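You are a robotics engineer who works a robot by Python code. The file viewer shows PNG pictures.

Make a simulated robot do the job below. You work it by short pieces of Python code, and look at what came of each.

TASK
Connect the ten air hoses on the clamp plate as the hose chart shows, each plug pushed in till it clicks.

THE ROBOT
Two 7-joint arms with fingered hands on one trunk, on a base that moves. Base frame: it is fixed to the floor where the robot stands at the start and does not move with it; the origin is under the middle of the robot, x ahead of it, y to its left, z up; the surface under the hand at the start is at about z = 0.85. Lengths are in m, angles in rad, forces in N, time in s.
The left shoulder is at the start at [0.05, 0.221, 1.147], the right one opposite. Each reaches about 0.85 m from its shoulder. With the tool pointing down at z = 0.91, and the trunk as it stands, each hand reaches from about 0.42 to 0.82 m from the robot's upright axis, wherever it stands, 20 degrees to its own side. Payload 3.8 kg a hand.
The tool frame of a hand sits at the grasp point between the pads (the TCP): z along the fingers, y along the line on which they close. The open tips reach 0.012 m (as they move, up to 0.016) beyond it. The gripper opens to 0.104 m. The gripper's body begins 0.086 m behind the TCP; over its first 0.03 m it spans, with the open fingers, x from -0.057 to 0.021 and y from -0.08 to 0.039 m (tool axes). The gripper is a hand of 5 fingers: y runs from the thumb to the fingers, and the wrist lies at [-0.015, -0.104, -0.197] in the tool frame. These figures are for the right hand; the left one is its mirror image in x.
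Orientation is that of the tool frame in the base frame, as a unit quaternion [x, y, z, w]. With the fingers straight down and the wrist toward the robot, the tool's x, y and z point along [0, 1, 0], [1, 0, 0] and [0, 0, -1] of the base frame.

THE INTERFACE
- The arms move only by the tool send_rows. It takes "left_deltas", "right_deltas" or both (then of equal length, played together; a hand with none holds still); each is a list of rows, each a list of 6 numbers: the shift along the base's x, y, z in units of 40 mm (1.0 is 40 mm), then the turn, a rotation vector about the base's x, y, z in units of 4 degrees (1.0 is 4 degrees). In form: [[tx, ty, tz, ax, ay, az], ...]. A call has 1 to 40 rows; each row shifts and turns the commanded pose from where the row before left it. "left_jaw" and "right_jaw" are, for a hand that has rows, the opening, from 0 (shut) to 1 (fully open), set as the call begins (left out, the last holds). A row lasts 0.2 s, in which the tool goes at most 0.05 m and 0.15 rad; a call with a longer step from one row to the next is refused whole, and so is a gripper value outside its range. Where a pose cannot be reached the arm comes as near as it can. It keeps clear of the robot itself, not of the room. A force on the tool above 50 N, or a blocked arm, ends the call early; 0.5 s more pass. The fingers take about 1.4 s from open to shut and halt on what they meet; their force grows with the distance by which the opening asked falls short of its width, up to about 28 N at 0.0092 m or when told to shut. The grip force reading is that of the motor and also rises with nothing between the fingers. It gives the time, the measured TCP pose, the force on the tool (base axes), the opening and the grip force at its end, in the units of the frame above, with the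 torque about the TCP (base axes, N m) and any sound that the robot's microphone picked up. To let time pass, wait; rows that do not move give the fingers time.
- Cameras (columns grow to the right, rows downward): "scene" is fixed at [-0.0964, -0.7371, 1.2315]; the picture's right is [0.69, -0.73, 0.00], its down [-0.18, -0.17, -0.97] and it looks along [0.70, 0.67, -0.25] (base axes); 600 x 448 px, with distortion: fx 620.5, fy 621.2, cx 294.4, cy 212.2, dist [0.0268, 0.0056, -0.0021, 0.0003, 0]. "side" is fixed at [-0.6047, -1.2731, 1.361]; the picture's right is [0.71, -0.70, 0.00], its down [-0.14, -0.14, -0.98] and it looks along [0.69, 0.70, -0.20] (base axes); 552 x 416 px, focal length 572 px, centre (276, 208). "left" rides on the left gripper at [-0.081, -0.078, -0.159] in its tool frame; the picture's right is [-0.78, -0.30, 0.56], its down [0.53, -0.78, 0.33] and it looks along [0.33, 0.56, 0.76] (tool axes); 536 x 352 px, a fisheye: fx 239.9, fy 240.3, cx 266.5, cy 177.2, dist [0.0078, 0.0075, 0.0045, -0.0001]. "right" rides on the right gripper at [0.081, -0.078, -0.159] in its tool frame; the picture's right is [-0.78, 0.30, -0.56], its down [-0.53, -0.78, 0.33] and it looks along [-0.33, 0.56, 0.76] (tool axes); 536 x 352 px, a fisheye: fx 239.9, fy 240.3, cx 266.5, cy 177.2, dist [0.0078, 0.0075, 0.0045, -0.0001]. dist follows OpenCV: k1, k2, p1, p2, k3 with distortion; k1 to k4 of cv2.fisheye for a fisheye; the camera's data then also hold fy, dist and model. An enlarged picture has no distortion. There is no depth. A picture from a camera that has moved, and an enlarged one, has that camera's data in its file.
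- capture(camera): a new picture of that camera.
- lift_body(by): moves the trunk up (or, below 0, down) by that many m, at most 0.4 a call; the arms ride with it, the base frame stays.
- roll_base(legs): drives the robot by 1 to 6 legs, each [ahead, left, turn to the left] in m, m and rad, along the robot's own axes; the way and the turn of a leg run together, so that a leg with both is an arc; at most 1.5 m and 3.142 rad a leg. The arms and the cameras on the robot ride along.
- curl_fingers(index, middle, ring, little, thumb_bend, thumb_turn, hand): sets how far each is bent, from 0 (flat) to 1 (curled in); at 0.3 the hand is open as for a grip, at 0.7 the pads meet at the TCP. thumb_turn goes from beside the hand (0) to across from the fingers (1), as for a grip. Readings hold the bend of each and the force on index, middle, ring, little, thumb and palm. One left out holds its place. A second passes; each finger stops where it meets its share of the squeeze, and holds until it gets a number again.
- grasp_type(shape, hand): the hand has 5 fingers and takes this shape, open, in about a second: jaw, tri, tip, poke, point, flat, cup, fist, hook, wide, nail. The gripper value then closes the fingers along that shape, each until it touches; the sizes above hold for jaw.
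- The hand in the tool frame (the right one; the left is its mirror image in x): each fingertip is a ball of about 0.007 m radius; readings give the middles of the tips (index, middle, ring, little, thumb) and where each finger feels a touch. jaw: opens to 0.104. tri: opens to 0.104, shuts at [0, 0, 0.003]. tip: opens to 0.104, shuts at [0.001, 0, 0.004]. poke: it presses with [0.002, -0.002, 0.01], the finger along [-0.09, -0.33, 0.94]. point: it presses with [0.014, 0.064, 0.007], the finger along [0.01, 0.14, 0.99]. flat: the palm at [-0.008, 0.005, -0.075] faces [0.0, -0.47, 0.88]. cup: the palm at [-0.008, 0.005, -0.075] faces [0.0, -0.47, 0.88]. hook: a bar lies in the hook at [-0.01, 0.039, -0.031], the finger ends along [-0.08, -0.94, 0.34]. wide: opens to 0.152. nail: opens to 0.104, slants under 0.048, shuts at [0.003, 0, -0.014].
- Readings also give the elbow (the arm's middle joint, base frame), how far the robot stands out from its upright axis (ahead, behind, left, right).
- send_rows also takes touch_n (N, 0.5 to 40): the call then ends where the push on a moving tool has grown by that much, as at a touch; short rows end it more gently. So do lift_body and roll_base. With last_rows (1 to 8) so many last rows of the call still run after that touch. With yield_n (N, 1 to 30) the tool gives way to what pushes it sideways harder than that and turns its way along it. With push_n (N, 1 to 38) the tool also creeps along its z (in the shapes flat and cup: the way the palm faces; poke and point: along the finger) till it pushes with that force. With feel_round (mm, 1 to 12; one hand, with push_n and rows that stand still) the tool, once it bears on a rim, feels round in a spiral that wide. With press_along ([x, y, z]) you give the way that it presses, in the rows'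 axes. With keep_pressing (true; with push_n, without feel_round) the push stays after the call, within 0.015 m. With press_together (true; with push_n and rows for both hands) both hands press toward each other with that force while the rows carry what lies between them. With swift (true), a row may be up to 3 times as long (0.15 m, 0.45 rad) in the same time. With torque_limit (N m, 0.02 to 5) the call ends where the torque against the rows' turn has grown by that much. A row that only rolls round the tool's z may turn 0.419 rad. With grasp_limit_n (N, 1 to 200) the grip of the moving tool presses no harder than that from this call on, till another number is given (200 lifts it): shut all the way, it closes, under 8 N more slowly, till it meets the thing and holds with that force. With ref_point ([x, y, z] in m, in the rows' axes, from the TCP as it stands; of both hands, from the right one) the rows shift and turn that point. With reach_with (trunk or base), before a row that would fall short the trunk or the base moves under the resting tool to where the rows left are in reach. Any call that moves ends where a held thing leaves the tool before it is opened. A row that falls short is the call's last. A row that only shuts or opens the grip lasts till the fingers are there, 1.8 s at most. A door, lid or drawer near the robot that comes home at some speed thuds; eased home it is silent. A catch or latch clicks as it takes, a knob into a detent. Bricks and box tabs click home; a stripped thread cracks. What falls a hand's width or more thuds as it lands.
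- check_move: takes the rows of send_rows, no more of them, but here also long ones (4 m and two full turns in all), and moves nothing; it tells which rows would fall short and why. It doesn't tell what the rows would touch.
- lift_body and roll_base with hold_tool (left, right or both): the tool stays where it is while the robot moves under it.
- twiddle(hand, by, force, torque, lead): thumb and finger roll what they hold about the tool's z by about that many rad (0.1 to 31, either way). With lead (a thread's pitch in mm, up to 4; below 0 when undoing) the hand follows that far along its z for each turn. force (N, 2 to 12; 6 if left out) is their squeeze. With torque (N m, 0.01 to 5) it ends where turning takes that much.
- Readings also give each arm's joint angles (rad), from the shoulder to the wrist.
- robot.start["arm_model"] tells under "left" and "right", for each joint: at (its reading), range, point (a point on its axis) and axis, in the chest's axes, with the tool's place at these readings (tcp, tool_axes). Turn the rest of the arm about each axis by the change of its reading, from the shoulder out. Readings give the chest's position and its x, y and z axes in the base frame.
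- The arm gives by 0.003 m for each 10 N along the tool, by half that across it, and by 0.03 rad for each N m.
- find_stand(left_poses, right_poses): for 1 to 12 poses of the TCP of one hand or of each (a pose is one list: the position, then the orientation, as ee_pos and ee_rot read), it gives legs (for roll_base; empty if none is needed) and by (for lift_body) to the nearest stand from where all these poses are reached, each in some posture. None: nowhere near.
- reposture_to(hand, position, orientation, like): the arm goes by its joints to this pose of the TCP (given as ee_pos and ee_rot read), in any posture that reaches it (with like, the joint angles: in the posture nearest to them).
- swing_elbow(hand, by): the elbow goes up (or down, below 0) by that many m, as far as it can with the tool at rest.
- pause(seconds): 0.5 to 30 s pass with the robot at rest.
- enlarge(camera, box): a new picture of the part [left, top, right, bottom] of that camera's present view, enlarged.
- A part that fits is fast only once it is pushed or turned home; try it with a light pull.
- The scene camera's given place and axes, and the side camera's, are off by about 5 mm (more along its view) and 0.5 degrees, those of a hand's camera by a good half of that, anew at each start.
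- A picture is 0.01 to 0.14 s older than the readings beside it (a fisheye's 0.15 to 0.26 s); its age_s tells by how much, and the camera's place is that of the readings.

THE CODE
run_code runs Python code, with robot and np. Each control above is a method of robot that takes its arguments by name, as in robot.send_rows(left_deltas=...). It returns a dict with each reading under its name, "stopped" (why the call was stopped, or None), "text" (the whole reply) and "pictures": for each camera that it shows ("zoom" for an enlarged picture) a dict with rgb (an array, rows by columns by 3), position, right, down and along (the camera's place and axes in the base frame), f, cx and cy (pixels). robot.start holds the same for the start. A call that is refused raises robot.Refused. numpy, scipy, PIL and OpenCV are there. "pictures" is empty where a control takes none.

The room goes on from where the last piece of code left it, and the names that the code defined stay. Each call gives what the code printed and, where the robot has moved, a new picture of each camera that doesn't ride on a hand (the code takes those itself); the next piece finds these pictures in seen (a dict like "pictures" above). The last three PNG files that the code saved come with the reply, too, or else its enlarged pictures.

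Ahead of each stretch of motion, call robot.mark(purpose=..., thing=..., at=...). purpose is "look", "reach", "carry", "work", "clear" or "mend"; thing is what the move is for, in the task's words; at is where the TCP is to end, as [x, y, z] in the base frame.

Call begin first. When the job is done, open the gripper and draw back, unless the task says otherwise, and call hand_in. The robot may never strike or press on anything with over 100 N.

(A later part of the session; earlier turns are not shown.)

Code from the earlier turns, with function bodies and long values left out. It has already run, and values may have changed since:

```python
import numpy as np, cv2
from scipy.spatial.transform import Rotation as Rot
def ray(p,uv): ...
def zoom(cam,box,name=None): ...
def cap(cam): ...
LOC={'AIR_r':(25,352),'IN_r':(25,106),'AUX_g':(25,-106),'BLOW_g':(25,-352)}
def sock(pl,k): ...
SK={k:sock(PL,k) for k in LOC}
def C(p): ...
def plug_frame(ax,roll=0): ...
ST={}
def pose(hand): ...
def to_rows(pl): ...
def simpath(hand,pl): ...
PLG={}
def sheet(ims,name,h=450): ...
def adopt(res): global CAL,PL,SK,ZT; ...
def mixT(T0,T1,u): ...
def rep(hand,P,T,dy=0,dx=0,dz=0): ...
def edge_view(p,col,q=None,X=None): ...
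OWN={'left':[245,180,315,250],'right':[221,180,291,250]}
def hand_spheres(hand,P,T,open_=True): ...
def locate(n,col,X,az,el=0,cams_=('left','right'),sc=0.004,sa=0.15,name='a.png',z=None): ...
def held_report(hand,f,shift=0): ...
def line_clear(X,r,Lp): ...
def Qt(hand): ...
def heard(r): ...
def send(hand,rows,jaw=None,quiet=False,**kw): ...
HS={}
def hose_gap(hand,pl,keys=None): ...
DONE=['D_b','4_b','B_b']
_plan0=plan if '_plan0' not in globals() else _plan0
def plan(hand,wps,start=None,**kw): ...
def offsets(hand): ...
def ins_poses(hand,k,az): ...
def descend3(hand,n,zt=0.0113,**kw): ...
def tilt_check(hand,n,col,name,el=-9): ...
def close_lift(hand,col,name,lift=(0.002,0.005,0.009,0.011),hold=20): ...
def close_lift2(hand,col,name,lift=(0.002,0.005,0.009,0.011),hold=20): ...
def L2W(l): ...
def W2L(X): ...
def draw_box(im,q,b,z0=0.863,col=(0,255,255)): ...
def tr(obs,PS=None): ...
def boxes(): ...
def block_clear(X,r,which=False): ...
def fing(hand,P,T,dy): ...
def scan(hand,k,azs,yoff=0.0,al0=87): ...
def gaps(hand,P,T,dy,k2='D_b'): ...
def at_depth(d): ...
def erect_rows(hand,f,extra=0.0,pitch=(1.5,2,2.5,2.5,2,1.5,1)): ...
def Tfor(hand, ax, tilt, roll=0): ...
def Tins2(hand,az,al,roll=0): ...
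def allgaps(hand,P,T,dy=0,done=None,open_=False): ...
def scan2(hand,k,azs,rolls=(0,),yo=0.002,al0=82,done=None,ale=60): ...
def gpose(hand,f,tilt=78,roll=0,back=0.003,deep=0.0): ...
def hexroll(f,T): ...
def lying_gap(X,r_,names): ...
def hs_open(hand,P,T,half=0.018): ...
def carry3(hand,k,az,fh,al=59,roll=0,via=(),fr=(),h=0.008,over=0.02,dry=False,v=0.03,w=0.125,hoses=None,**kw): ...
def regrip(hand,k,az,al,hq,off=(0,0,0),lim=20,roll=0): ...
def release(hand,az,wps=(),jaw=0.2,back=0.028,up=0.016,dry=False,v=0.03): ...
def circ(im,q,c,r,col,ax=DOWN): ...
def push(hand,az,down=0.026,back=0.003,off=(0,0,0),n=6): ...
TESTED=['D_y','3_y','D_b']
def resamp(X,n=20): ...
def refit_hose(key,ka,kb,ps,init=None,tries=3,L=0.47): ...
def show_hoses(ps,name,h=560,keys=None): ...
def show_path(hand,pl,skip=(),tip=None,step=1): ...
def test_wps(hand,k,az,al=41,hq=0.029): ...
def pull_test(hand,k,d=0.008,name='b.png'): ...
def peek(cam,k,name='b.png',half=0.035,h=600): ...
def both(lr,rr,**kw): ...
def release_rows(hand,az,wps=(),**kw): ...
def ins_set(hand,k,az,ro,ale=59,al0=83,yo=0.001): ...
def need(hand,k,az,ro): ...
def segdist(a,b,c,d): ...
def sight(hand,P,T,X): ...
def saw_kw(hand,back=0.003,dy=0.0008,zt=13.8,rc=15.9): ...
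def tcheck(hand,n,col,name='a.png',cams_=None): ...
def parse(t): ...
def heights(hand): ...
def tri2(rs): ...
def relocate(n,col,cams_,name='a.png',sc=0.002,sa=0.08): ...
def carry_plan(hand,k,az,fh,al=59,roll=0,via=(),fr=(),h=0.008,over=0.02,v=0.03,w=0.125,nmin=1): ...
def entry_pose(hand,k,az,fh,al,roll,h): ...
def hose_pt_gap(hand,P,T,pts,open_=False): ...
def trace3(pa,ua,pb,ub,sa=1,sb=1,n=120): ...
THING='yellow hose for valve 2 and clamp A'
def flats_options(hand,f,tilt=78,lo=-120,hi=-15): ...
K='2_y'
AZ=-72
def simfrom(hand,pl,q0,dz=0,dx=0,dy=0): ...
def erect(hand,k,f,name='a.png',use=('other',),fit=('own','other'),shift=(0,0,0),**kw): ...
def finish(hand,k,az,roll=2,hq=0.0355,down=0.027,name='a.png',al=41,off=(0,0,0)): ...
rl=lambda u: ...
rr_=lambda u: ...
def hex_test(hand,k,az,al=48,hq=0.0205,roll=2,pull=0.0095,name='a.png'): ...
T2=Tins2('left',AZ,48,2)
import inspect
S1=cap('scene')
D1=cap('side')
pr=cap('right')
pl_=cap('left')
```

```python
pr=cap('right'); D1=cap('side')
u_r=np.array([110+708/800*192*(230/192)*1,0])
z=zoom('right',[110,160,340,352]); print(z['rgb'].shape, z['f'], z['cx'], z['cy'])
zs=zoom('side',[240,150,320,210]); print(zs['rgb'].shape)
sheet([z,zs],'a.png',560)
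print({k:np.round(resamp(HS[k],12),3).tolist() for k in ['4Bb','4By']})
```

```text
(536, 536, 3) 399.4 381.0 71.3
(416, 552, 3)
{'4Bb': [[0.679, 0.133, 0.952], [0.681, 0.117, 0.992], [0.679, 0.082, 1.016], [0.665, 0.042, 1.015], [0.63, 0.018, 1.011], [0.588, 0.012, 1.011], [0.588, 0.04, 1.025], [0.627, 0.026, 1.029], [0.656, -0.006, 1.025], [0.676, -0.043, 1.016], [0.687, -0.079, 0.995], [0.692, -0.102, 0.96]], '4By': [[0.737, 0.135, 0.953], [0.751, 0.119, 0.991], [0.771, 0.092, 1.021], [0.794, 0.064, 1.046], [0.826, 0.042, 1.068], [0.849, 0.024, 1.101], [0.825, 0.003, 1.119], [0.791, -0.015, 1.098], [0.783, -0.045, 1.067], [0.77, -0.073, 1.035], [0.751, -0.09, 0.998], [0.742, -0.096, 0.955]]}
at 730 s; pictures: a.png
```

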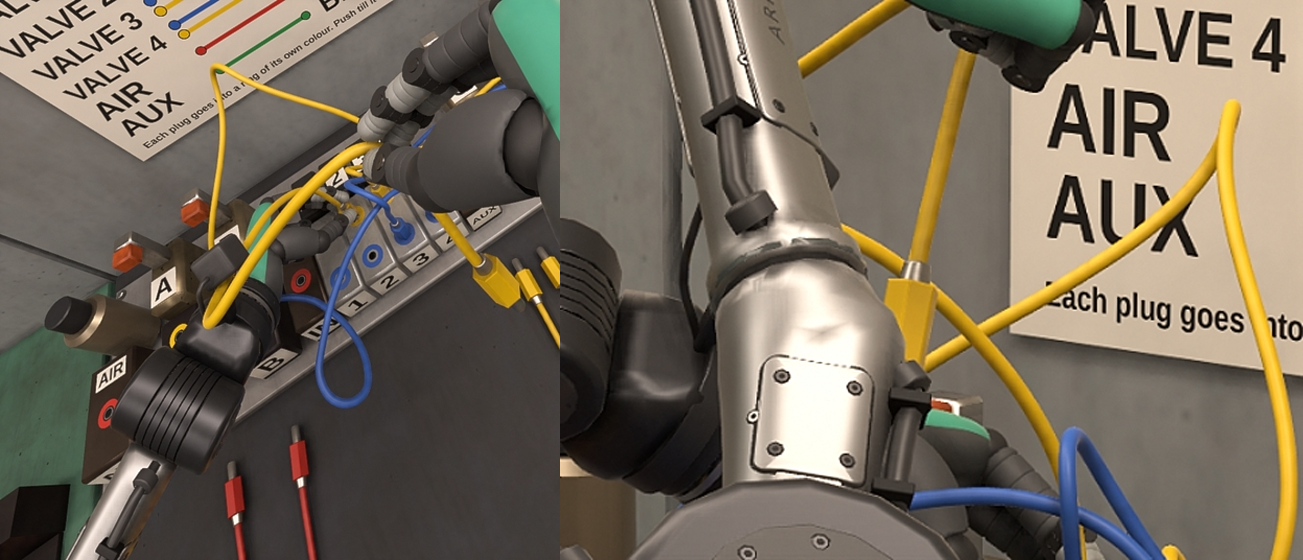

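```python
X,e=tri2([ray(C(z),np.array([497,280])*536/560),ray(C(zs),np.array([910-560,320])*416/560)]); print(np.round(X,3),e, np.round(X-pose('right')[0],3))
offp=X-pose('right')[0]
Tl=Tins2('left',-52,74,0)
wl=[(np.array([0.728,0.03,1.02]),Tins2('left',-70,58,2)),(np.array([0.70,0.11,1.085]),Tins2('left',-64,68,0)),(np.array([0.63,0.20,1.08]),Tins2('left',-56,74,0)),(np.array([0.565,0.215,1.055]),Tl)]
pl=release('left',-72,wl,dry=True)
o=simpath('left',pl); print(len(pl[0]),'err',max(x[1] for x in o),np.round(o[-1][0],2))
for (p_,t_),x in zip(pl[0],o):
    X_,r_=hand_spheres('left',p_,t_,open_=False); print(np.round(p_,3),allgaps('left',p_,t_,0.01),[int(1000*line_clear(X_,r_,HS[k_])) for k_ in ['4Bb','4By']],np.round(x[0],2))
for Pp in [(0.60,0.15,1.05),(0.60,0.13,1.05),(0.58,0.15,1.05)]:
    Pr=np.array(Pp)-offp; print(Pr,rep('right',Pr,pose('right')[1]),np.linalg.norm(Pr-SK['2_y']-[0,0,0.04]))
```

```text
[ 0.54  -0.124  1.093] [0.0017431593189170059, 0.0017431593189170768] [-0.044 -0.007 -0.097]
16 err 4.162152164488612e-05 [ 0.9   1.29 -0.91  2.34  0.14 -0.77  2.66]
[ 0.741 -0.006  0.941] [ 2 15  1  3] [-26, 30] [ 1.43  0.27 -1.37  1.13  0.71 -0.65  1.71]
[0.737 0.007 0.954] [16 27 13  9] [-27, 20] [ 1.43  0.33 -1.36  1.21  0.71 -0.66  1.73]
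[0.732 0.02  0.976] [38 47 35 25] [-10, 13] [ 1.43  0.39 -1.33  1.29  0.71 -0.67  1.76]
[0.729 0.027 1.003] [59 62 52 36] [4, 16] [ 1.43  0.44 -1.29  1.36  0.69 -0.66  1.81]
[0.725 0.04  1.026] [59 69 65 49] [5, 17] [ 1.41  0.5  -1.25  1.43  0.67 -0.66  1.87]
[0.718 0.059 1.044] [63 78 75 59] [14, 29] [ 1.4   0.57 -1.22  1.52  0.66 -0.67  1.92]
[0.71  0.08  1.061] [72 87 85 67] [35, 45] [ 1.38  0.64 -1.18  1.59  0.65 -0.67  1.97]
[0.702 0.102 1.076] [ 86 101  97  80] [50, 65] [ 1.36  0.71 -1.14  1.67  0.63 -0.68  2.03]
[0.689 0.123 1.083] [ 99 116 107  91] [63, 83] [ 1.32  0.79 -1.11  1.76  0.6  -0.69  2.09]
[0.673 0.145 1.083] [114 132 116 101] [73, 100] [ 1.26  0.88 -1.07  1.86  0.54 -0.69  2.17]
[0.655 0.167 1.082] [126 133 124 107] [87, 119] [ 1.2   0.97 -1.03  1.95  0.47 -0.69  2.26]
[0.637 0.188 1.08 ] [140 133 133 117] [104, 138] [ 1.13  1.05 -0.99  2.04  0.41 -0.69  2.35]
[0.616 0.202 1.074] [147 134 140 127] [118, 156] [ 1.06  1.14 -0.95  2.14  0.33 -0.7   2.45]
[0.591 0.209 1.065] [143 138 148 136] [131, 174] [ 0.98  1.21 -0.93  2.24  0.24 -0.73  2.55]
[0.572 0.213 1.058] [143 144 156 145] [142, 188] [ 0.92  1.27 -0.91  2.31  0.17 -0.76  2.63]
[0.565 0.215 1.055] [144 147 159 149] [146, 193] [ 0.9   1.29 -0.91  2.34  0.14 -0.77  2.66]
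[0.64394604 0.15710704 1.14692297] ([1.36, 0.1, -0.92, 1.64, 0.19, -1.54, 2.09], 0.46, [0.35, -0.16, 1.06]) 0.2782281714854087
[0.64394604 0.13710704 1.14692297] ([1.33, 0.15, -0.89, 1.7, 0.2, -1.54, 2.06], 0.46, [0.35, -0.18, 1.06]) 0.26636099007099784
[0.62394604 0.15710704 1.14692297] ([1.34, 0.11, -0.92, 1.72, 0.18, -1.6, 2.1], 0.41, [0.35, -0.17, 1.06]) 0.28597499690898875
at 730 s; pictures: none, as the robot has not moved
```

```python
am=robot.start['arm_model']['left']; print([np.round(j['range'],2).tolist() for j in (am['joints'] if 'joints' in am else [])] or am.keys())
fq=locate('y2a','y',X,180,el=-68,cams_=('right','side'),sc=0.004,sa=0.2,name='a.png')
for Pp in [(0.62,0.16,1.07),(0.65,0.18,1.07),(0.65,0.2,1.05)]:
    f=dict(fq); f['c']=np.array(Pp); print(Pp,flats_options('left',f,lo=-100,hi=0))
    Pr=np.array(Pp)-offp; print('  R',Pr,rep('right',Pr,pose('right')[1]),np.linalg.norm(Pr-SK['2_y']-[0,0,0.04]))
```

```text
dict_keys(['at', 'range', 'point', 'axis', 'slides', 'tcp', 'tool_axes'])
y2a [ 0.5398 -0.1225  1.0919] az -161.4 el -67.6 roll -8 cost -19.5 
[(19.5, [0.0, 0.0, 0.0]), (18.9, [0.0, -0.0, 0.0]), (18.7, [0.0, -0.0, 0.0]), (-31.1, [0.2, 0.1, -0.1])]
(0.62, 0.16, 1.07) [(-102.0, -87, 83, ([1.12, 0.99, -0.9, 1.74, 1.77, -0.59, 1.31], 0.77, [0.23, 0.51, 1.06])), (-42.0, -29, 62, ([0.95, 0.36, -0.65, 2.04, 0.01, -1.79, 2.31], 0.22, [0.29, 0.37, 0.97]))]
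  R [0.66394604 0.16710704 1.16692297] ([1.46, 0.06, -0.94, 1.51, 0.25, -1.5, 2.09], 0.46, [0.36, -0.15, 1.09]) 0.2925428400636692
(0.65, 0.18, 1.07) [(-102.0, -87, 83, ([1.11, 0.9, -0.82, 1.58, 1.82, -0.68, 1.18], 0.93, [0.24, 0.5, 1.05])), (-42.0, -29, 62, ([1.08, 0.5, -0.75, 1.94, 0.18, -1.69, 2.42], 0.32, [0.3, 0.41, 1.01]))]
  R [0.69394604 0.18710704 1.16692297] ([1.52, -0.01, -0.97, 1.32, 0.26, -1.39, 2.09], 0.39, [0.36, -0.13, 1.11]) 0.2989780535015172
(0.65, 0.2, 1.05) [(-102.0, -87, 83, ([1.04, 0.91, -0.77, 1.55, 1.88, -0.7, 1.08], 0.96, [0.23, 0.5, 1.04])), (-42.0, -29, 62, ([0.92, 0.46, -0.61, 1.97, 0.08, -1.64, 2.3], 0.37, [0.28, 0.4, 0.97]))]
  R [0.69394604 0.20710704 1.14692297] ([1.5, -0.06, -1.0, 1.27, 0.22, -1.37, 2.12], 0.34, [0.36, -0.12, 1.1]) 0.299400739356031
at 730 s; pictures: a.png
```

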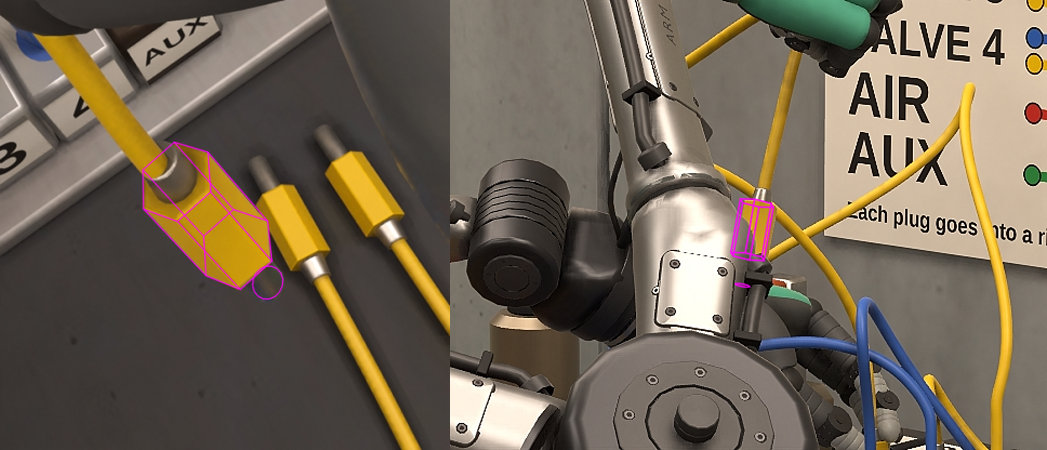

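```python
print(np.round(am['range'],2).tolist())
PR0,TR0=pose('right'); ct=TR0.T@(fq['c']-PR0); 
def rotf(f,R,c):
    g=dict(f); g['c']=np.array(c,float); g['ax']=R@f['ax']; u=R@plug_frame(f['ax'],f['roll'])[1]
    F0=plug_frame(g['ax'],0.0); F1=plug_frame(g['ax'],f['roll']*0+ (np.pi/2 if abs(f['roll'])<3.2 and False else 90))
    best=min(np.arange(-180,180,1.0),key=lambda r_:np.linalg.norm(plug_frame(g['ax'],r_)[1]-u)); g['roll']=best; return g
print(fq['roll'], np.round(plug_frame(fq['ax'],fq['roll'])[1],2), np.round(plug_frame(fq['ax'],fq['roll']+1)[1],2))
def hh(Pl,Tl_,Pr,Tr):
    A,ra=hand_spheres('left',Pl,Tl_); B,rb=hand_spheres('right',Pr,Tr,open_=False)
    return (np.linalg.norm(A[:,None]-B[None],axis=2)-ra[:,None]-rb[None]).min()
A,ra=hand_spheres('left',np.zeros(3),np.eye(3)); print(len(A),np.round(A[27:],3).tolist(),np.round(ra[27:],3).tolist())
```

```text
[[-1.15, 2.97], [-0.4, 2.57], [-2.57, 2.57], [0.03, 2.51], [-2.86, 2.86], [-2.01, 2.01], [-3.0, 3.0]]
-0.13247881860822822 [-0.12  0.99 -0.08] [ 0.71  0.61 -0.36]
118 [[0.026, 0.025, -0.063], [0.026, 0.023, -0.056], [0.026, 0.021, -0.049], [0.026, 0.019, -0.042], [0.026, 0.017, -0.035], [0.026, 0.015, -0.028], [0.026, 0.009, -0.03], [0.026, 0.003, -0.032], [0.026, -0.002, -0.033], [0.026, -0.008, -0.035], [0.026, -0.008, -0.042], [0.025, -0.007, -0.048], [0.025, -0.007, -0.055], [0.046, 0.022, -0.07], [0.045, 0.02, -0.063], [0.044, 0.018, -0.057], [0.044, 0.016, -0.05], [0.043, 0.014, -0.044], [0.042, 0.012, -0.037], [0.041, 0.005, -0.039], [0.039, -0.001, -0.041], [0.038, -0.008, -0.043], [0.038, -0.008, -0.049], [0.037, -0.008, -0.055], [0.037, -0.008, -0.061], [0.0, -0.022, 0.003], [0.0, -0.025, -0.004], [0.0, -0.027, -0.011], [0.0, -0.03, -0.018], [0.0, -0.032, -0.025], [0.0, -0.034, -0.033], [0.0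, -0.035, -0.04], [0.0, -0.037, -0.048], [0.0, -0.039, -0.055], [-0.001, -0.039, -0.062], [-0.001, -0.039, -0.068], [-0.002, -0.04, -0.075], [-0.003, -0.04, -0.082], [-0.003, -0.04, -0.088], [-0.004, -0.04, -0.095], [-0.005, 0.018, -0.08], [-0.004, 0.012, -0.085], [-0.004, 0.006, -0.09], [-0.003, -0.0, -0.095], [-0.002, -0.006, -0.1], [-0.002, -0.012, -0.105], [-0.001, -0.018, -0.11], [-0.001, -0.024, -0.115], [0.0, -0.03, -0.12], [0.038, 0.013, -0.082], [0.037, 0.008, -0.087], [0.036, 0.002, -0.092], [0.036, -0.003, -0.096], [0.035, -0.008, -0.101], [0.034, -0.014, -0.106], [0.034, -0.019, -0.11], [0.033, -0.025, -0.115], [0.032, -0.03, -0.12], [0.016, 0.018, -0.083], [0.016, 0.012, -0.087], [0.016, 0.006, -0.092], [0.016, -0.0, -0.096], [0.016, -0.006, -0.1], [0.016, -0.012, -0.105], [0.016, -0.018, -0.109], [0.015, -0.025, -0.113], [0.015, -0.031, -0.118], [0.015, -0.037, -0.122], [0.015, -0.043, -0.126], [0.015, -0.049, -0.131], [0.015, -0.055, -0.135], [0.015, -0.06, -0.141], [0.015, -0.065, -0.147], [0.015, -0.07, -0.154], [0.015, -0.075, -0.16], [0.015, -0.08, -0.166], [0.015, -0.084, -0.172], [0.015, -0.089, -0.178], [0.015, -0.094, -0.185], [0.015, -0.099, -0.191], [0.015, -0.104, -0.197], [-0.087, -0.088, -0.173], [-0.081, -0.09, -0.176], [-0.074, -0.093, -0.179], [-0.068, -0.095, -0.182], [-0.062, -0.098, -0.185], [-0.055, -0.1, -0.188], [-0.049, -0.103, -0.191], [-0.043, -0.105, -0.194], [-0.036, -0.108, -0.197], [-0.03, -0.11, -0.2]] [0.011, 0.01, 0.01, 0.01, 0.009, 0.009, 0.009, 0.008, 0.008, 0.008, 0.008, 0.007, 0.007, 0.011, 0.011, 0.01, 0.01, 0.009, 0.009, 0.009, 0.008, 0.008, 0.008, 0.007, 0.007, 0.007, 0.008, 0.009, 0.01, 0.01, 0.01, 0.011, 0.011, 0.011, 0.012, 0.013, 0.014, 0.016, 0.017, 0.018, 0.017, 0.018, 0.018, 0.019, 0.02, 0.02, 0.021, 0.021, 0.022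, 0.017, 0.018, 0.018, 0.019, 0.02, 0.02, 0.021, 0.021, 0.022, 0.017, 0.019, 0.02, 0.022, 0.023, 0.025, 0.026, 0.028, 0.03, 0.031, 0.033, 0.034, 0.036, 0.037, 0.037, 0.038, 0.038, 0.039, 0.04, 0.04, 0.041, 0.041, 0.042, 0.022, 0.02, 0.019, 0.017, 0.016, 0.014, 0.013, 0.011, 0.01, 0.008]
at 730 s; pictures: none, as the robot has not moved
```

```python
def rotf(f,R,c):
    g=dict(f); g['c']=np.array(c,float); g['ax']=R@f['ax']; u=R@plug_frame(f['ax'],f['roll'])[1]
    g['roll']=min(np.radians(np.arange(-180,180,0.5)),key=lambda r_:np.linalg.norm(plug_frame(g['ax'],r_)[1]-u)); return g
for dz,rx,ry in [(20,0,0),(25,8,0),(30,10,-10),(35,10,0),(20,10,-10)]:
    R=(Rot.from_rotvec(np.radians([rx,ry,0]))*Rot.from_rotvec(np.radians([0,0,dz]))).as_matrix()
    for Pp in [(0.63,0.17,1.06)]:
        g=rotf(fq,R,Pp); Tr=R@TR0; Pr=np.array(Pp)-Tr@ct
        print(dz,rx,ry,np.round(Pr,3),np.round(g['ax'],2),rep('right',Pr,Tr))
        for o_ in flats_options('left',g,lo=-85,hi=-20):
            Pg,Tg=gpose('left',g,78,o_[0]); print('   ',o_,'hand gap',round(hh(Pg,Tg,Pr,Tr),3))
```

```text
20 0 0 [0.67  0.19  1.158] [-0.3  -0.24 -0.92] ([1.45, 0.15, -0.93, 1.46, 0.55, -1.17, 1.81], 0.55, [0.36, -0.18, 1.09])
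    (-102.0, -67, 83, ([1.21, 1.09, -1.1, 1.97, 0.81, -0.5, 2.4], 0.54, [0.21, 0.53, 1.08])) hand gap 0.071
25 8 0 [0.668 0.18  1.16 ] [-0.28 -0.13 -0.95] ([1.35, 0.2, -0.83, 1.51, 0.62, -1.04, 1.75], 0.6, [0.35, -0.19, 1.06])
    (-83.0, -62, 76, ([1.11, 1.02, -0.94, 2.02, 0.68, -0.75, 2.38], 0.49, [0.22, 0.52, 1.06])) hand gap 0.071
30 10 -10 [0.648 0.179 1.166] [-0.08 -0.12 -0.99] ([1.23, 0.25, -0.8, 1.64, 0.54, -0.89, 1.67], 0.65, [0.34, -0.21, 1.03])
    (-108.0, -55, 81, ([0.67, 0.77, -0.53, 2.09, 0.31, -0.82, 2.23], 0.43, [0.2, 0.48, 0.97])) hand gap 0.071
35 10 0 [0.663 0.183 1.162] [-0.23 -0.14 -0.96] ([1.35, 0.24, -0.82, 1.46, 0.87, -0.9, 1.52], 0.64, [0.35, -0.21, 1.06])
    (-80.0, -52, 76, ([0.71, 0.65, -0.48, 2.1, 0.36, -1.1, 2.2], 0.42, [0.22, 0.45, 0.96])) hand gap 0.071
    (-79.0, -51, 76, ([0.75, 0.68, -0.53, 2.1, 0.35, -1.11, 2.26], 0.41, [0.22, 0.46, 0.97])) hand gap 0.071
20 10 -10 [0.652 0.173 1.165] [-0.13 -0.07 -0.99] ([1.19, 0.19, -0.78, 1.69, 0.29, -1.03, 1.85], 0.59, [0.33, -0.19, 1.02])
    (-92.0, -66, 78, ([0.83, 0.93, -0.66, 2.0, 0.68, -0.62, 2.05], 0.52, [0.21, 0.51, 1.02])) hand gap 0.071
    (-91.0, -65, 78, ([0.81, 0.91, -0.64, 2.01, 0.65, -0.65, 2.06], 0.51, [0.21, 0.5, 1.01])) hand gap 0.071
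at 730 s; pictures: none, as the robot has not moved
```

```python
R=(Rot.from_rotvec(np.radians([10,0,0]))*Rot.from_rotvec(np.radians([0,0,35]))).as_matrix()
g=rotf(fq,R,(0.63,0.17,1.06)); Tr=R@TR0; Pr=g['c']-Tr@ct; Pg,Tg=gpose('left',g,78,-80); Ppre=Pg-0.065*Tg[:,2]
wl=[(np.array([0.728,0.03,1.02]),Tins2('left',-70,58,2)),(np.array([0.70,0.11,1.085]),Tins2('left',-64,68,0)),(np.array([0.645,0.20,1.085]),Tins2('left',-56,74,0)),(Ppre,Tg)]
pl=release('left',-72,wl,dry=True); lr=release_rows('left',-72,wl)
plr=_plan0('right',[(np.array([0.60,0.03,1.20]),mixT(TR0,Tr,0.45)),(np.array([0.645,0.13,1.19]),mixT(TR0,Tr,0.85)),(Pr,Tr)],v=0.022,w=0.1)
rr=[[0]*6]*9+to_rows(plr); print(len(lr),len(rr))
PL=[pose('left')]*2+list(pl[0]); PRr=[pose('right')]*9+list(plr[0]); n=max(len(PL),len(PRr)); PL+=[PL[-1]]*(n-len(PL))
print([int(1000*hh(*a,*b)) for a,b in zip(PL,PRr)], max(x[1] for x in simpath('left',pl)),max(x[1] for x in simpath('right',plr)))
assert min(hh(*a,*b) for a,b in zip(PL,PRr))>0.04
robot.mark(purpose='clear',thing=THING,at=list(map(float,Ppre)))
r=both(lr,rr,left_jaw=0.22,right_jaw=0.0)
print(r['stopped'],heard(r),ST['right_finger forces'],ST['right_finger_gap'],ST['chest position'])
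S1=cap('scene'); D1=cap('side')
sheet([cap('left'),cap('right')],'b.png',460)
```

```text
17 26
[129, 129, 133, 141, 152, 166, 186, 212, 230, 234, 235, 233, 232, 225, 214, 202, 188, 172, 158, 145, 133, 123, 112, 101, 90, 86] 0.00010374559314510995 5.3163431142633536e-05
t=735.9 ee_pos=[0.5913, 0.2235, 1.0795] wrist_force=[-0.2, 0.3, -0.3] finger forces=[0.0, 0.1, 0.0, 0.1, 0.0, 0.0] tips [[-9.3, 17.5, 4.3], [8.8, 18.1, 3.9], [-0.1, -20.3, 2.5]] 
t=735.9 ee_pos=[0.6625, 0.1835, 1.1631] wrist_force=[0.0, -0.9, 0.3] finger forces=[0.0, 0.1, 0.0, 0.0, 0.1, 0.0] tips [[10.8, 4.7, 3.7], [-5.7, 6.1, 5.9], [-0.3, -10.2, 3.6]] 
None [] [0.0, 0.1, 0.0, 0.0, 0.1, 0.0] 0.0001 [0.0313, 0.0607, 1.1525]
at 736 s; pictures: scene, side, b.png
```

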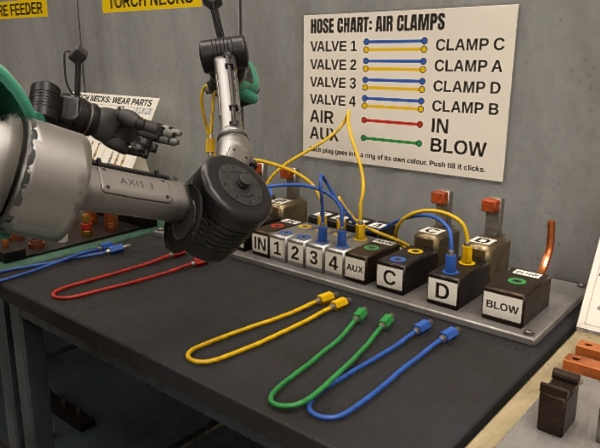

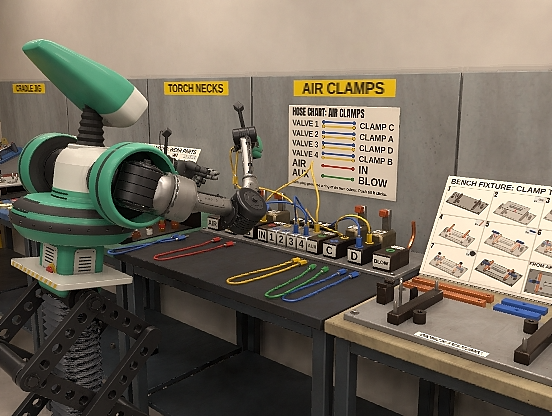

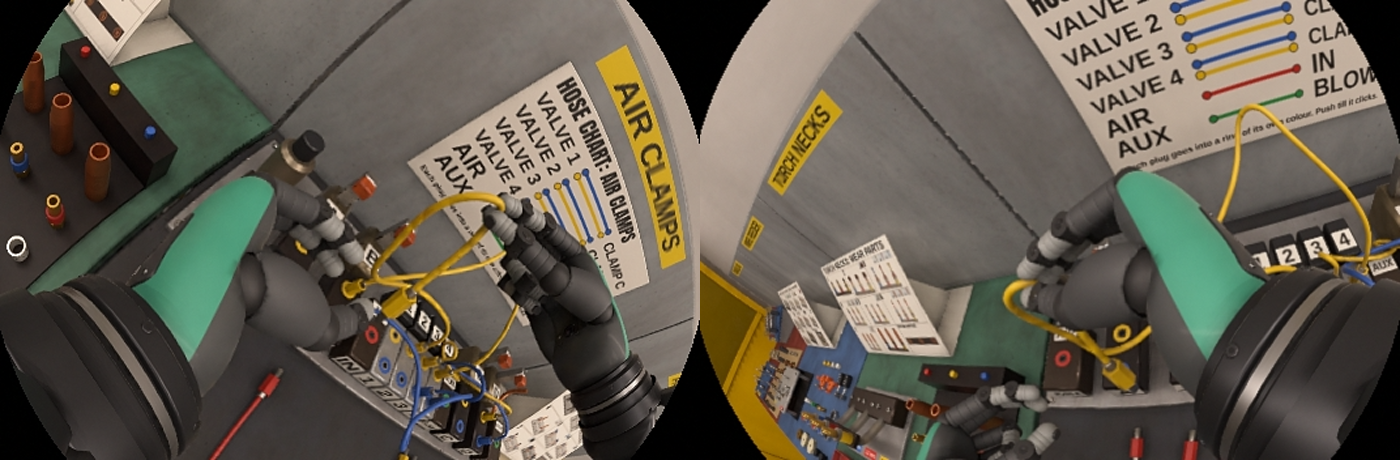

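```python
PLG['y2a']=g
f=relocate('y2a','y',('left','right'),sc=0.008,sa=0.15)
print(flats_options('left',f,lo=-100,hi=-10))
sheet([zoom('left',[230,120,430,320]),zoom('scene',[170,60,330,260])],'b.png',600)
```

```text
Traceback (most recent call last):
  File "code426", line 3, in <module>
    f=relocate('y2a','y',('left','right'),sc=0.008,sa=0.15)
  File "code322", line 5, in relocate
    f=PLG[n]; return locate(n,col,f['c'],np.degrees(np.arctan2(f['ax'][1],f['ax'][0])),el=np.degrees(np.arcsin(f['ax'][2])),cams_=cams_,sc=sc,sa=sa,name=name)
                     ~~~~~~^^^^^^^^^^^^^^^^^^^^^^^^^^^^^^^^^^^^^^^^^^^^^^^^^^^^^^^^^^^^^^^^^^^^^^^^^^^^^^^^^^^^^^^^^^^^^^^^^^^^^^^^^^^^^^^^^^^^^^^^^^^^^^^^^^^
  File "code72", line 8, in locate
    f=fit_edges([edge_view(p,col,X=X) for p in ps],X,azel(az,el),sc=sc,sa=sa,its=13,starts=4,prior=pr); show(f,n); print(f['alts']); PLG[n]=f
                 ~~~~~~~~~^^^^^^^^^^^
ValueError: setting an array element with a sequence. The requested array has an inhomogeneous shape after 2 dimensions. The detected shape was (2, 3) + inhomogeneous part.
at 736 s; pictures: 2236_zoom.png, 2238_zoom.png
```

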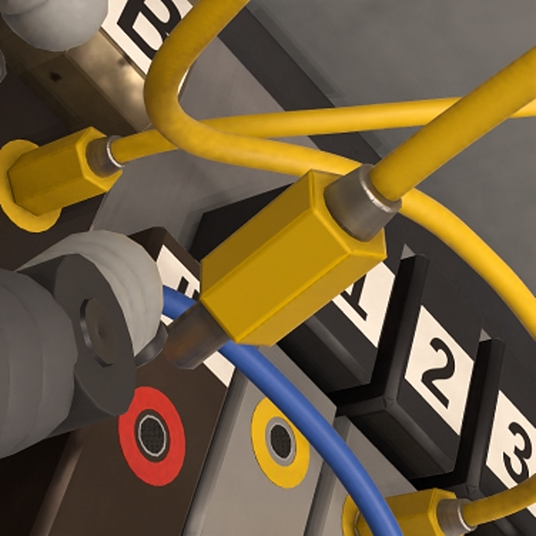

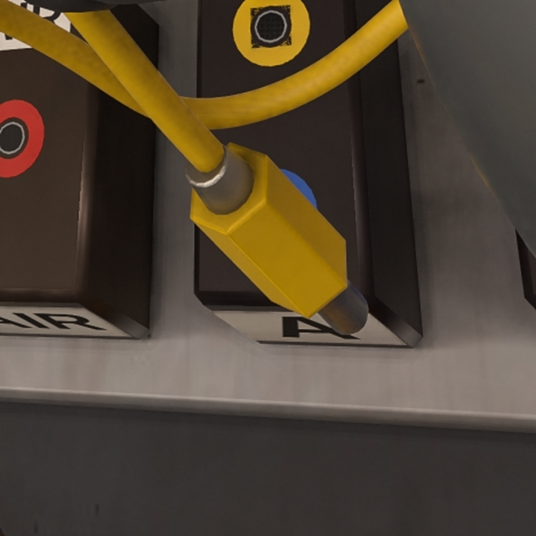

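```python
import dis
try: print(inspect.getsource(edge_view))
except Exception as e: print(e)
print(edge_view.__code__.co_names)
users=[k for k,v in list(globals().items()) if callable(v) and hasattr(v,'__code__') and any(x in v.__code__.co_names for x in ['PL'])]
print(users)
def allnames(co):
    s=set(co.co_names)
    for c in co.co_consts:
        if hasattr(c,'co_names'): s|=allnames(c)
    return s
G=globals(); used={}
for k,v in list(G.items()):
    if callable(v) and hasattr(v,'__code__') and v.__globals__ is G:
        for nm in allnames(v.__code__):
            if nm in G and not callable(G[nm]) and not inspect.ismodule(G[nm]): used.setdefault(nm,[]).append(k)
print({k:v[:4] for k,v in used.items()})
```

```text
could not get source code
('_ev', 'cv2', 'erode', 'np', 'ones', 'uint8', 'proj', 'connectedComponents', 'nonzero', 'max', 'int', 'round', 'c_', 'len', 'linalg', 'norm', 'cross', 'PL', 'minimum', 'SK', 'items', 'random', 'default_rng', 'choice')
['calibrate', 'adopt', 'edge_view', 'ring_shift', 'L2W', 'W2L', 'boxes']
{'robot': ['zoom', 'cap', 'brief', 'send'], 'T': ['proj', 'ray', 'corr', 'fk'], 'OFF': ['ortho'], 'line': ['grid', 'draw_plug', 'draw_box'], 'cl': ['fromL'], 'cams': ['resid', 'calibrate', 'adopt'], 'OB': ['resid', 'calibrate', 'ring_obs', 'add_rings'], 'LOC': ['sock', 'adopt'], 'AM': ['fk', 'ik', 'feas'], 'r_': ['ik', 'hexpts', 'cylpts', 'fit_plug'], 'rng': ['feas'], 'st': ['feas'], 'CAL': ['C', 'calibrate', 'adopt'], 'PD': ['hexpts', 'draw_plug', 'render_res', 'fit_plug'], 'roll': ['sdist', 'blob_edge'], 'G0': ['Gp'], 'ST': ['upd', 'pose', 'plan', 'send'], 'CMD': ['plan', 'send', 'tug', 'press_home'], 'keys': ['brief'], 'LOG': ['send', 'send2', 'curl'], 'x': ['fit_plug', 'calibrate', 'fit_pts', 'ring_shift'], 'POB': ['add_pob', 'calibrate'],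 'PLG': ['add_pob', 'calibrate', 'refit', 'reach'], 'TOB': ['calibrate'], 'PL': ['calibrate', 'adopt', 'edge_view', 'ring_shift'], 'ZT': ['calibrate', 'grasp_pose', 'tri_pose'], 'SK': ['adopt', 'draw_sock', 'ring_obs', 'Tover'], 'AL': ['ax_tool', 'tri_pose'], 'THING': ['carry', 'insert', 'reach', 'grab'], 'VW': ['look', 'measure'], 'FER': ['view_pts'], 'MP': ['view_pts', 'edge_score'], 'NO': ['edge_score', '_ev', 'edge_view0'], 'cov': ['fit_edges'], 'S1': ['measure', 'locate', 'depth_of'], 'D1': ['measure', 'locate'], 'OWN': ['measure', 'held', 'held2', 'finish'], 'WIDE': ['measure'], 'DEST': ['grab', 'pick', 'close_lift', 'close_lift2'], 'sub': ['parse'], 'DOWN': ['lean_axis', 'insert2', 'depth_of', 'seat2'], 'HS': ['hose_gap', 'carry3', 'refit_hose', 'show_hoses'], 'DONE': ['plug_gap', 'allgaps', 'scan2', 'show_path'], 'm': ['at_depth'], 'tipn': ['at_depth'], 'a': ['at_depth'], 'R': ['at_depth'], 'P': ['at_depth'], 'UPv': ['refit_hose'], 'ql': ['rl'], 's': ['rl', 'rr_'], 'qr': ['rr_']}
at 736 s; pictures: none, as the robot has not moved
```

```python
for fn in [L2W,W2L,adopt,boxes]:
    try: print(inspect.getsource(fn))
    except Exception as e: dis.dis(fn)
print(LOC)
```

```text
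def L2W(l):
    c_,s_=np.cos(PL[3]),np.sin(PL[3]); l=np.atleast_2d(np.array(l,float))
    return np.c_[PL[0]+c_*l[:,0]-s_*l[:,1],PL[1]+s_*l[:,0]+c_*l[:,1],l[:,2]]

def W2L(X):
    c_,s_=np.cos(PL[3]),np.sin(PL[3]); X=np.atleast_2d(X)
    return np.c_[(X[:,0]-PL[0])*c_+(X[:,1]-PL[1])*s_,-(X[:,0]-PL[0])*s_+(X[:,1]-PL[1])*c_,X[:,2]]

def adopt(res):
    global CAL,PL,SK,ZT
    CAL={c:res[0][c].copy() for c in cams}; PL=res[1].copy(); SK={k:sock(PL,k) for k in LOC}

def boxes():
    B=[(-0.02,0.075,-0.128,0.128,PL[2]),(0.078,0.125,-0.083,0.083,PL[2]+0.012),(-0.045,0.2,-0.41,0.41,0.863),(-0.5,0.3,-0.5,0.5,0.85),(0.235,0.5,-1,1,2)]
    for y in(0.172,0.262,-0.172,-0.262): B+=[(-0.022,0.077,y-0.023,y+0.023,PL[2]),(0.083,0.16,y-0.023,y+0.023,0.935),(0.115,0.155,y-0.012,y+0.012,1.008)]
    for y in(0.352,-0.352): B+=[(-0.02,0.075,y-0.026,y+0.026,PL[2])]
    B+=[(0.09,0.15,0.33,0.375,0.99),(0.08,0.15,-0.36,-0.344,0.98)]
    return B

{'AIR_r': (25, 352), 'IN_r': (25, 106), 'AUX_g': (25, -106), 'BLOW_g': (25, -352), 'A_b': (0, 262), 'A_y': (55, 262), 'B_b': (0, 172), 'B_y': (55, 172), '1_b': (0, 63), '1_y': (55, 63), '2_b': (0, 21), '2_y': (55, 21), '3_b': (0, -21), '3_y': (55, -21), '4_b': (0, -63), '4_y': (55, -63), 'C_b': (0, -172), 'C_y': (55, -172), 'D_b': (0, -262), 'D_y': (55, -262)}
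at 736 s; pictures: none, as the robot has not moved
```

```python
dv=SK['A_b']-SK['D_b']; c0_=(SK['A_b']+SK['D_b'])/2
PL=np.array([c0_[0],c0_[1],c0_[2],np.arctan2(-dv[0],dv[1])]); PL_SAVE=PL.copy(); print(PL, max(np.abs(sock(PL,k)-SK[k]).max() for k in SK))
f=relocate('y2a','y',('left','right'),sc=0.008,sa=0.15)
print(flats_options('left',f,lo=-100,hi=-10))
sheet([zoom('left',[230,120,430,320]),zoom('scene',[170,60,330,260])],'b.png',600)
```

```text
[ 0.6893851  -0.03829993  0.91167767  0.052152  ] 2.7755575615628914e-17
y2a [0.632  0.1671 1.0623] az -141.8 el -71.7 roll 18 cost -78.3 
[(78.3, [0.0, 0.0, 0.0]), (78.0, [0.0, -0.0, 0.0]), (77.9, [-0.0, -0.1, -0.0]), (77.6, [0.0, -0.0, 0.0])]
[(-88.0, -54, 78, ([0.68, 0.6, -0.41, 2.08, 0.41, -1.09, 2.15], 0.44, [0.22, 0.44, 0.95]))]
at 736 s; pictures: a.png, b.png
```

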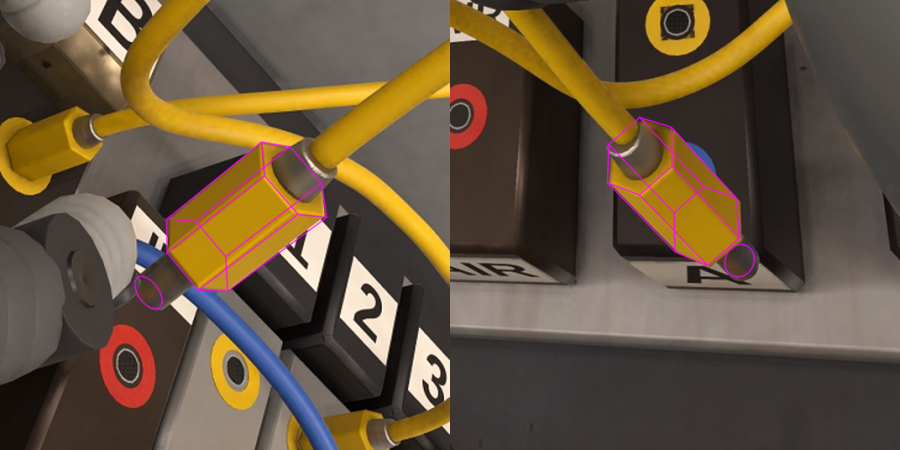

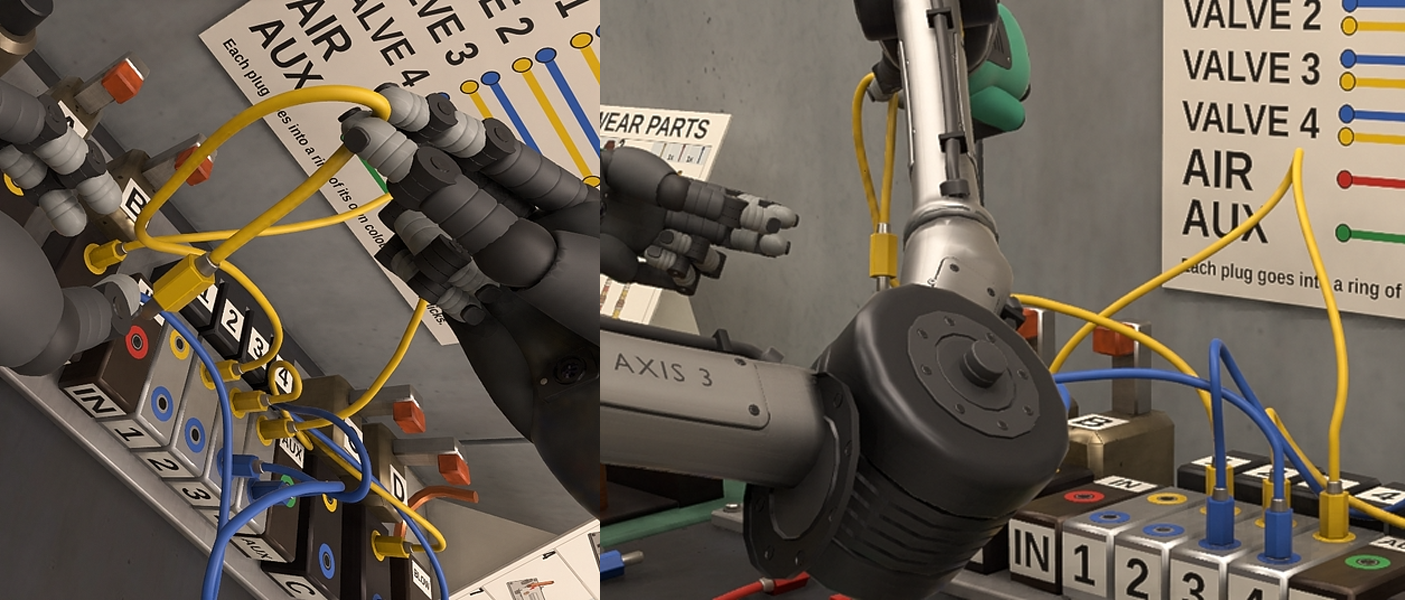

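```python
Pg,Tg=gpose('left',f,78,-88)
robot.mark(purpose='reach',thing=THING,at=list(map(float,Pg)))
r=send('left',to_rows(plan('left',[(Pg-0.025*Tg[:,2],Tg),(Pg,Tg,0.01)],v=0.018,w=0.08)),jaw=0.22)
_=cap('side'); f=relocate('y2a','y',('left','right'),sc=0.002,sa=0.06)
P,T=pose('left'); print('in tool',np.round(T.T@(f['c']-P)*1000,1),'tilt %.1f'%np.degrees(np.arccos(f['ax']@T[:,2])),'side %.1f'%np.degrees(np.arcsin(f['ax']@T[:,1])),'hexroll',hexroll(f,T), Qt('left'))
```

```text
t=738.0 ee_pos=[0.63, 0.1716, 1.0661] wrist_force=[0.1, 0.1, 0.1] finger forces=[0.0, 0.0, 0.1, 0.0, 0.0, 0.0] tips [[-9.3, 17.5, 4.3], [8.8, 18.1, 3.9], [-0.1, -20.3, 2.5]] 
y2a [0.632  0.1661 1.0629] az -138.9 el -71.8 roll 19 cost -78.3 
[(78.3, [0.0, 0.0, 0.0]), (78.2, [0.0, -0.0, -0.0]), (78.1, [0.0, -0.0, -0.0]), (77.6, [0.0, -0.0, -0.0])]
in tool [ 2.4 -1.   6.2] tilt 76.9 side 0.4 hexroll -28.725366865552104 [ 0.     -0.0005  0.0036]
at 738 s; pictures: scene, side, a.png
```

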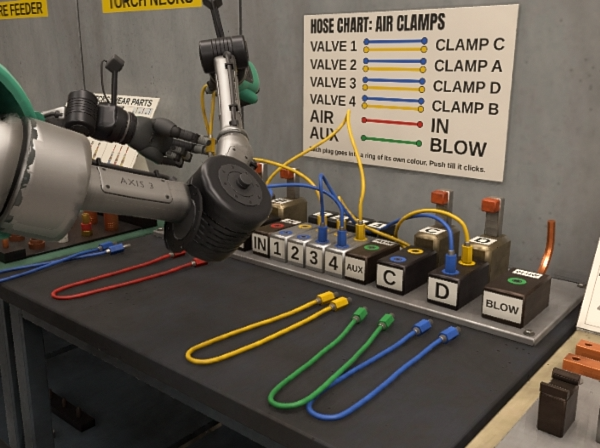

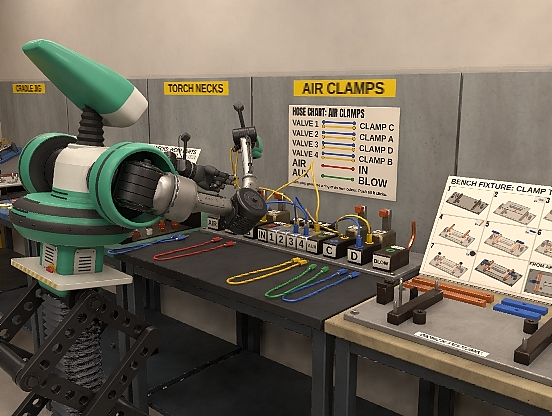

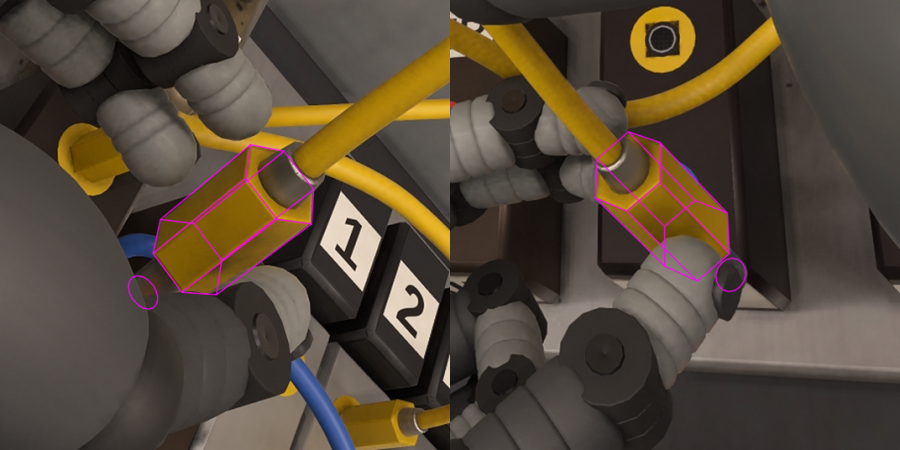

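```python
d=T@np.array([0.0002,-0.0005,0.0027])
r=send('left',[[*map(float,d/0.04),0,0,0]])
r=send('left',[[0]*6]*2,jaw=0.0,grasp_limit_n=19); print(r.get('left_touch'),offsets('left'))
_=cap('side'); f=relocate('y2a','y',('left','right'),sc=0.002,sa=0.06); held_report('left',f); fh=f
```

```text
t=738.4 ee_pos=[0.6309, 0.1697, 1.0655] wrist_force=[0.1, 1.0, -0.6] finger forces=[0.0, 0.0, 0.1, 0.1, 0.0, 0.1] tips [[-9.3, 17.5, 4.3], [8.8, 18.1, 3.9], [-0.1, -20.3, 2.5]] 
t=739.8 ee_pos=[0.631, 0.1701, 1.0656] wrist_force=[0.3, -0.5, 0.1] finger forces=[10.3, 8.7, 0.0, 0.1, 18.8, 0.0] tips [[-8.0, 11.0, 3.5], [8.6, 10.4, 3.4], [-0.6, -13.0, 3.7]] 
[[-0.0077, 0.0065, 0.0046], [0.0088, 0.0068, 0.0025], None, None, [-0.0004, -0.008, 0.0029]] [1.1, -0.9, -0.8]
y2a [0.6308 0.165  1.0633] az -136.1 el -71.0 roll 21 cost -36.0 
[(36.0, [0.0, 0.0, 0.0]), (36.0, [0.0, 0.0, -0.0]), (35.0, [-0.0, -0.0, -0.0]), (34.5, [-0.1, -0.0, 0.0])]
held: centre [ 2.4 -2.5  4.4] tilt 76.0 side -0.3 alts [(36.0, [0.0, 0.0, 0.0]), (36.0, [0.0, 0.0, -0.0]), (35.0, [-0.0, -0.0, -0.0]), (34.5, [-0.1, -0.0, 0.0])]
at 740 s; pictures: scene, side, a.png
```

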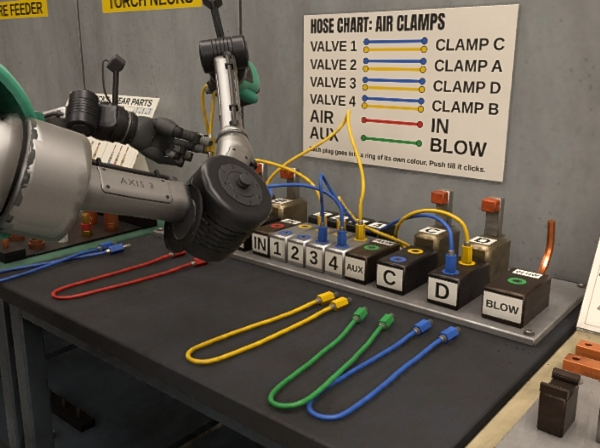

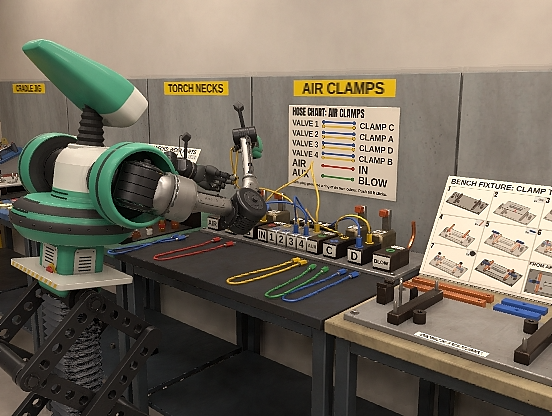

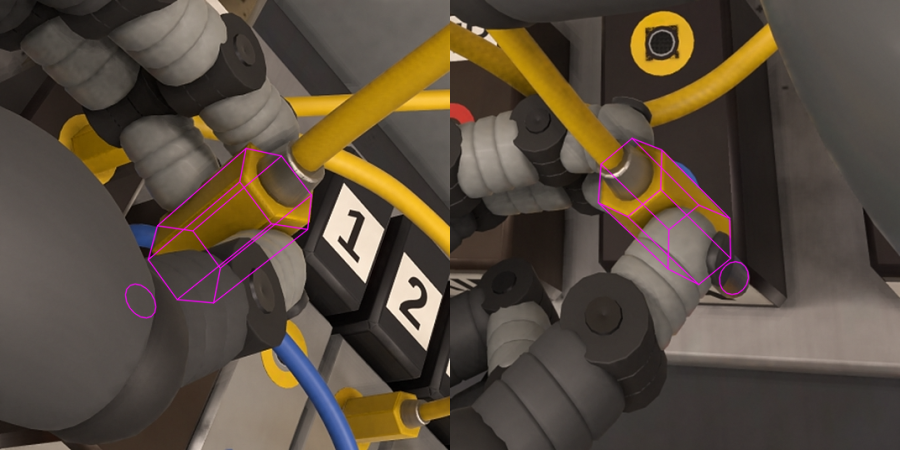

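```python
fh['ct']=np.array([0.002,-0.0007,0.0039])
P,T=pose('right'); Tv=Tins2('right',55,55,0); Pv=np.array([0.615,0.035,1.10])
plr=plan('right',[(P-0.04*T[:,2],T),(Pv,Tv)],v=0.028,w=0.11)
print([int(1000*hh(*pose('left'),*b)) for b in plr[0]],hose_gap('right',plr,['4Bb','4By']),max(x[1] for x in simpath('right',plr)))
robot.mark(purpose='clear',thing=THING,at=list(map(float,Pv)))
r=send('right',[[0]*6]*2+to_rows(plr),jaw=0.3,grasp_limit_n=200)
print(ST['left_finger forces'],r.get('left_touch'))
S1=cap('scene'); D1=cap('side')
sheet([cap('left'),cap('right')],'b.png',460)
sheet([zoom('scene',[150,60,370,280]),zoom('side',[170,110,330,250])],'a.png',560)
```

```text
[71, 82, 84, 77, 73, 75, 84, 94, 98] [119, 122, 118, 101, 83, 70, 64, 55, 51] 0.00011262762838127508
t=743.0 ee_pos=[0.6141, 0.0354, 1.1003] wrist_force=[0.2, -0.8, -0.2] finger forces=[0.1, 0.0, 0.0, 0.0, 0.0, 0.1] tips [[8.9, 23.7, 3.3], [-9.4, 23.3, 3.8], [0.8, -24.8, 2.6]] 
[10.0, 9.0, 0.0, 0.1, 19.1, 0.0] [[-0.009, 0.0065, 0.0043], [0.0092, 0.007, 0.0028], None, None, [0.0007, -0.0078, 0.003]]
at 743 s; pictures: scene, side, b.png, a.png
```

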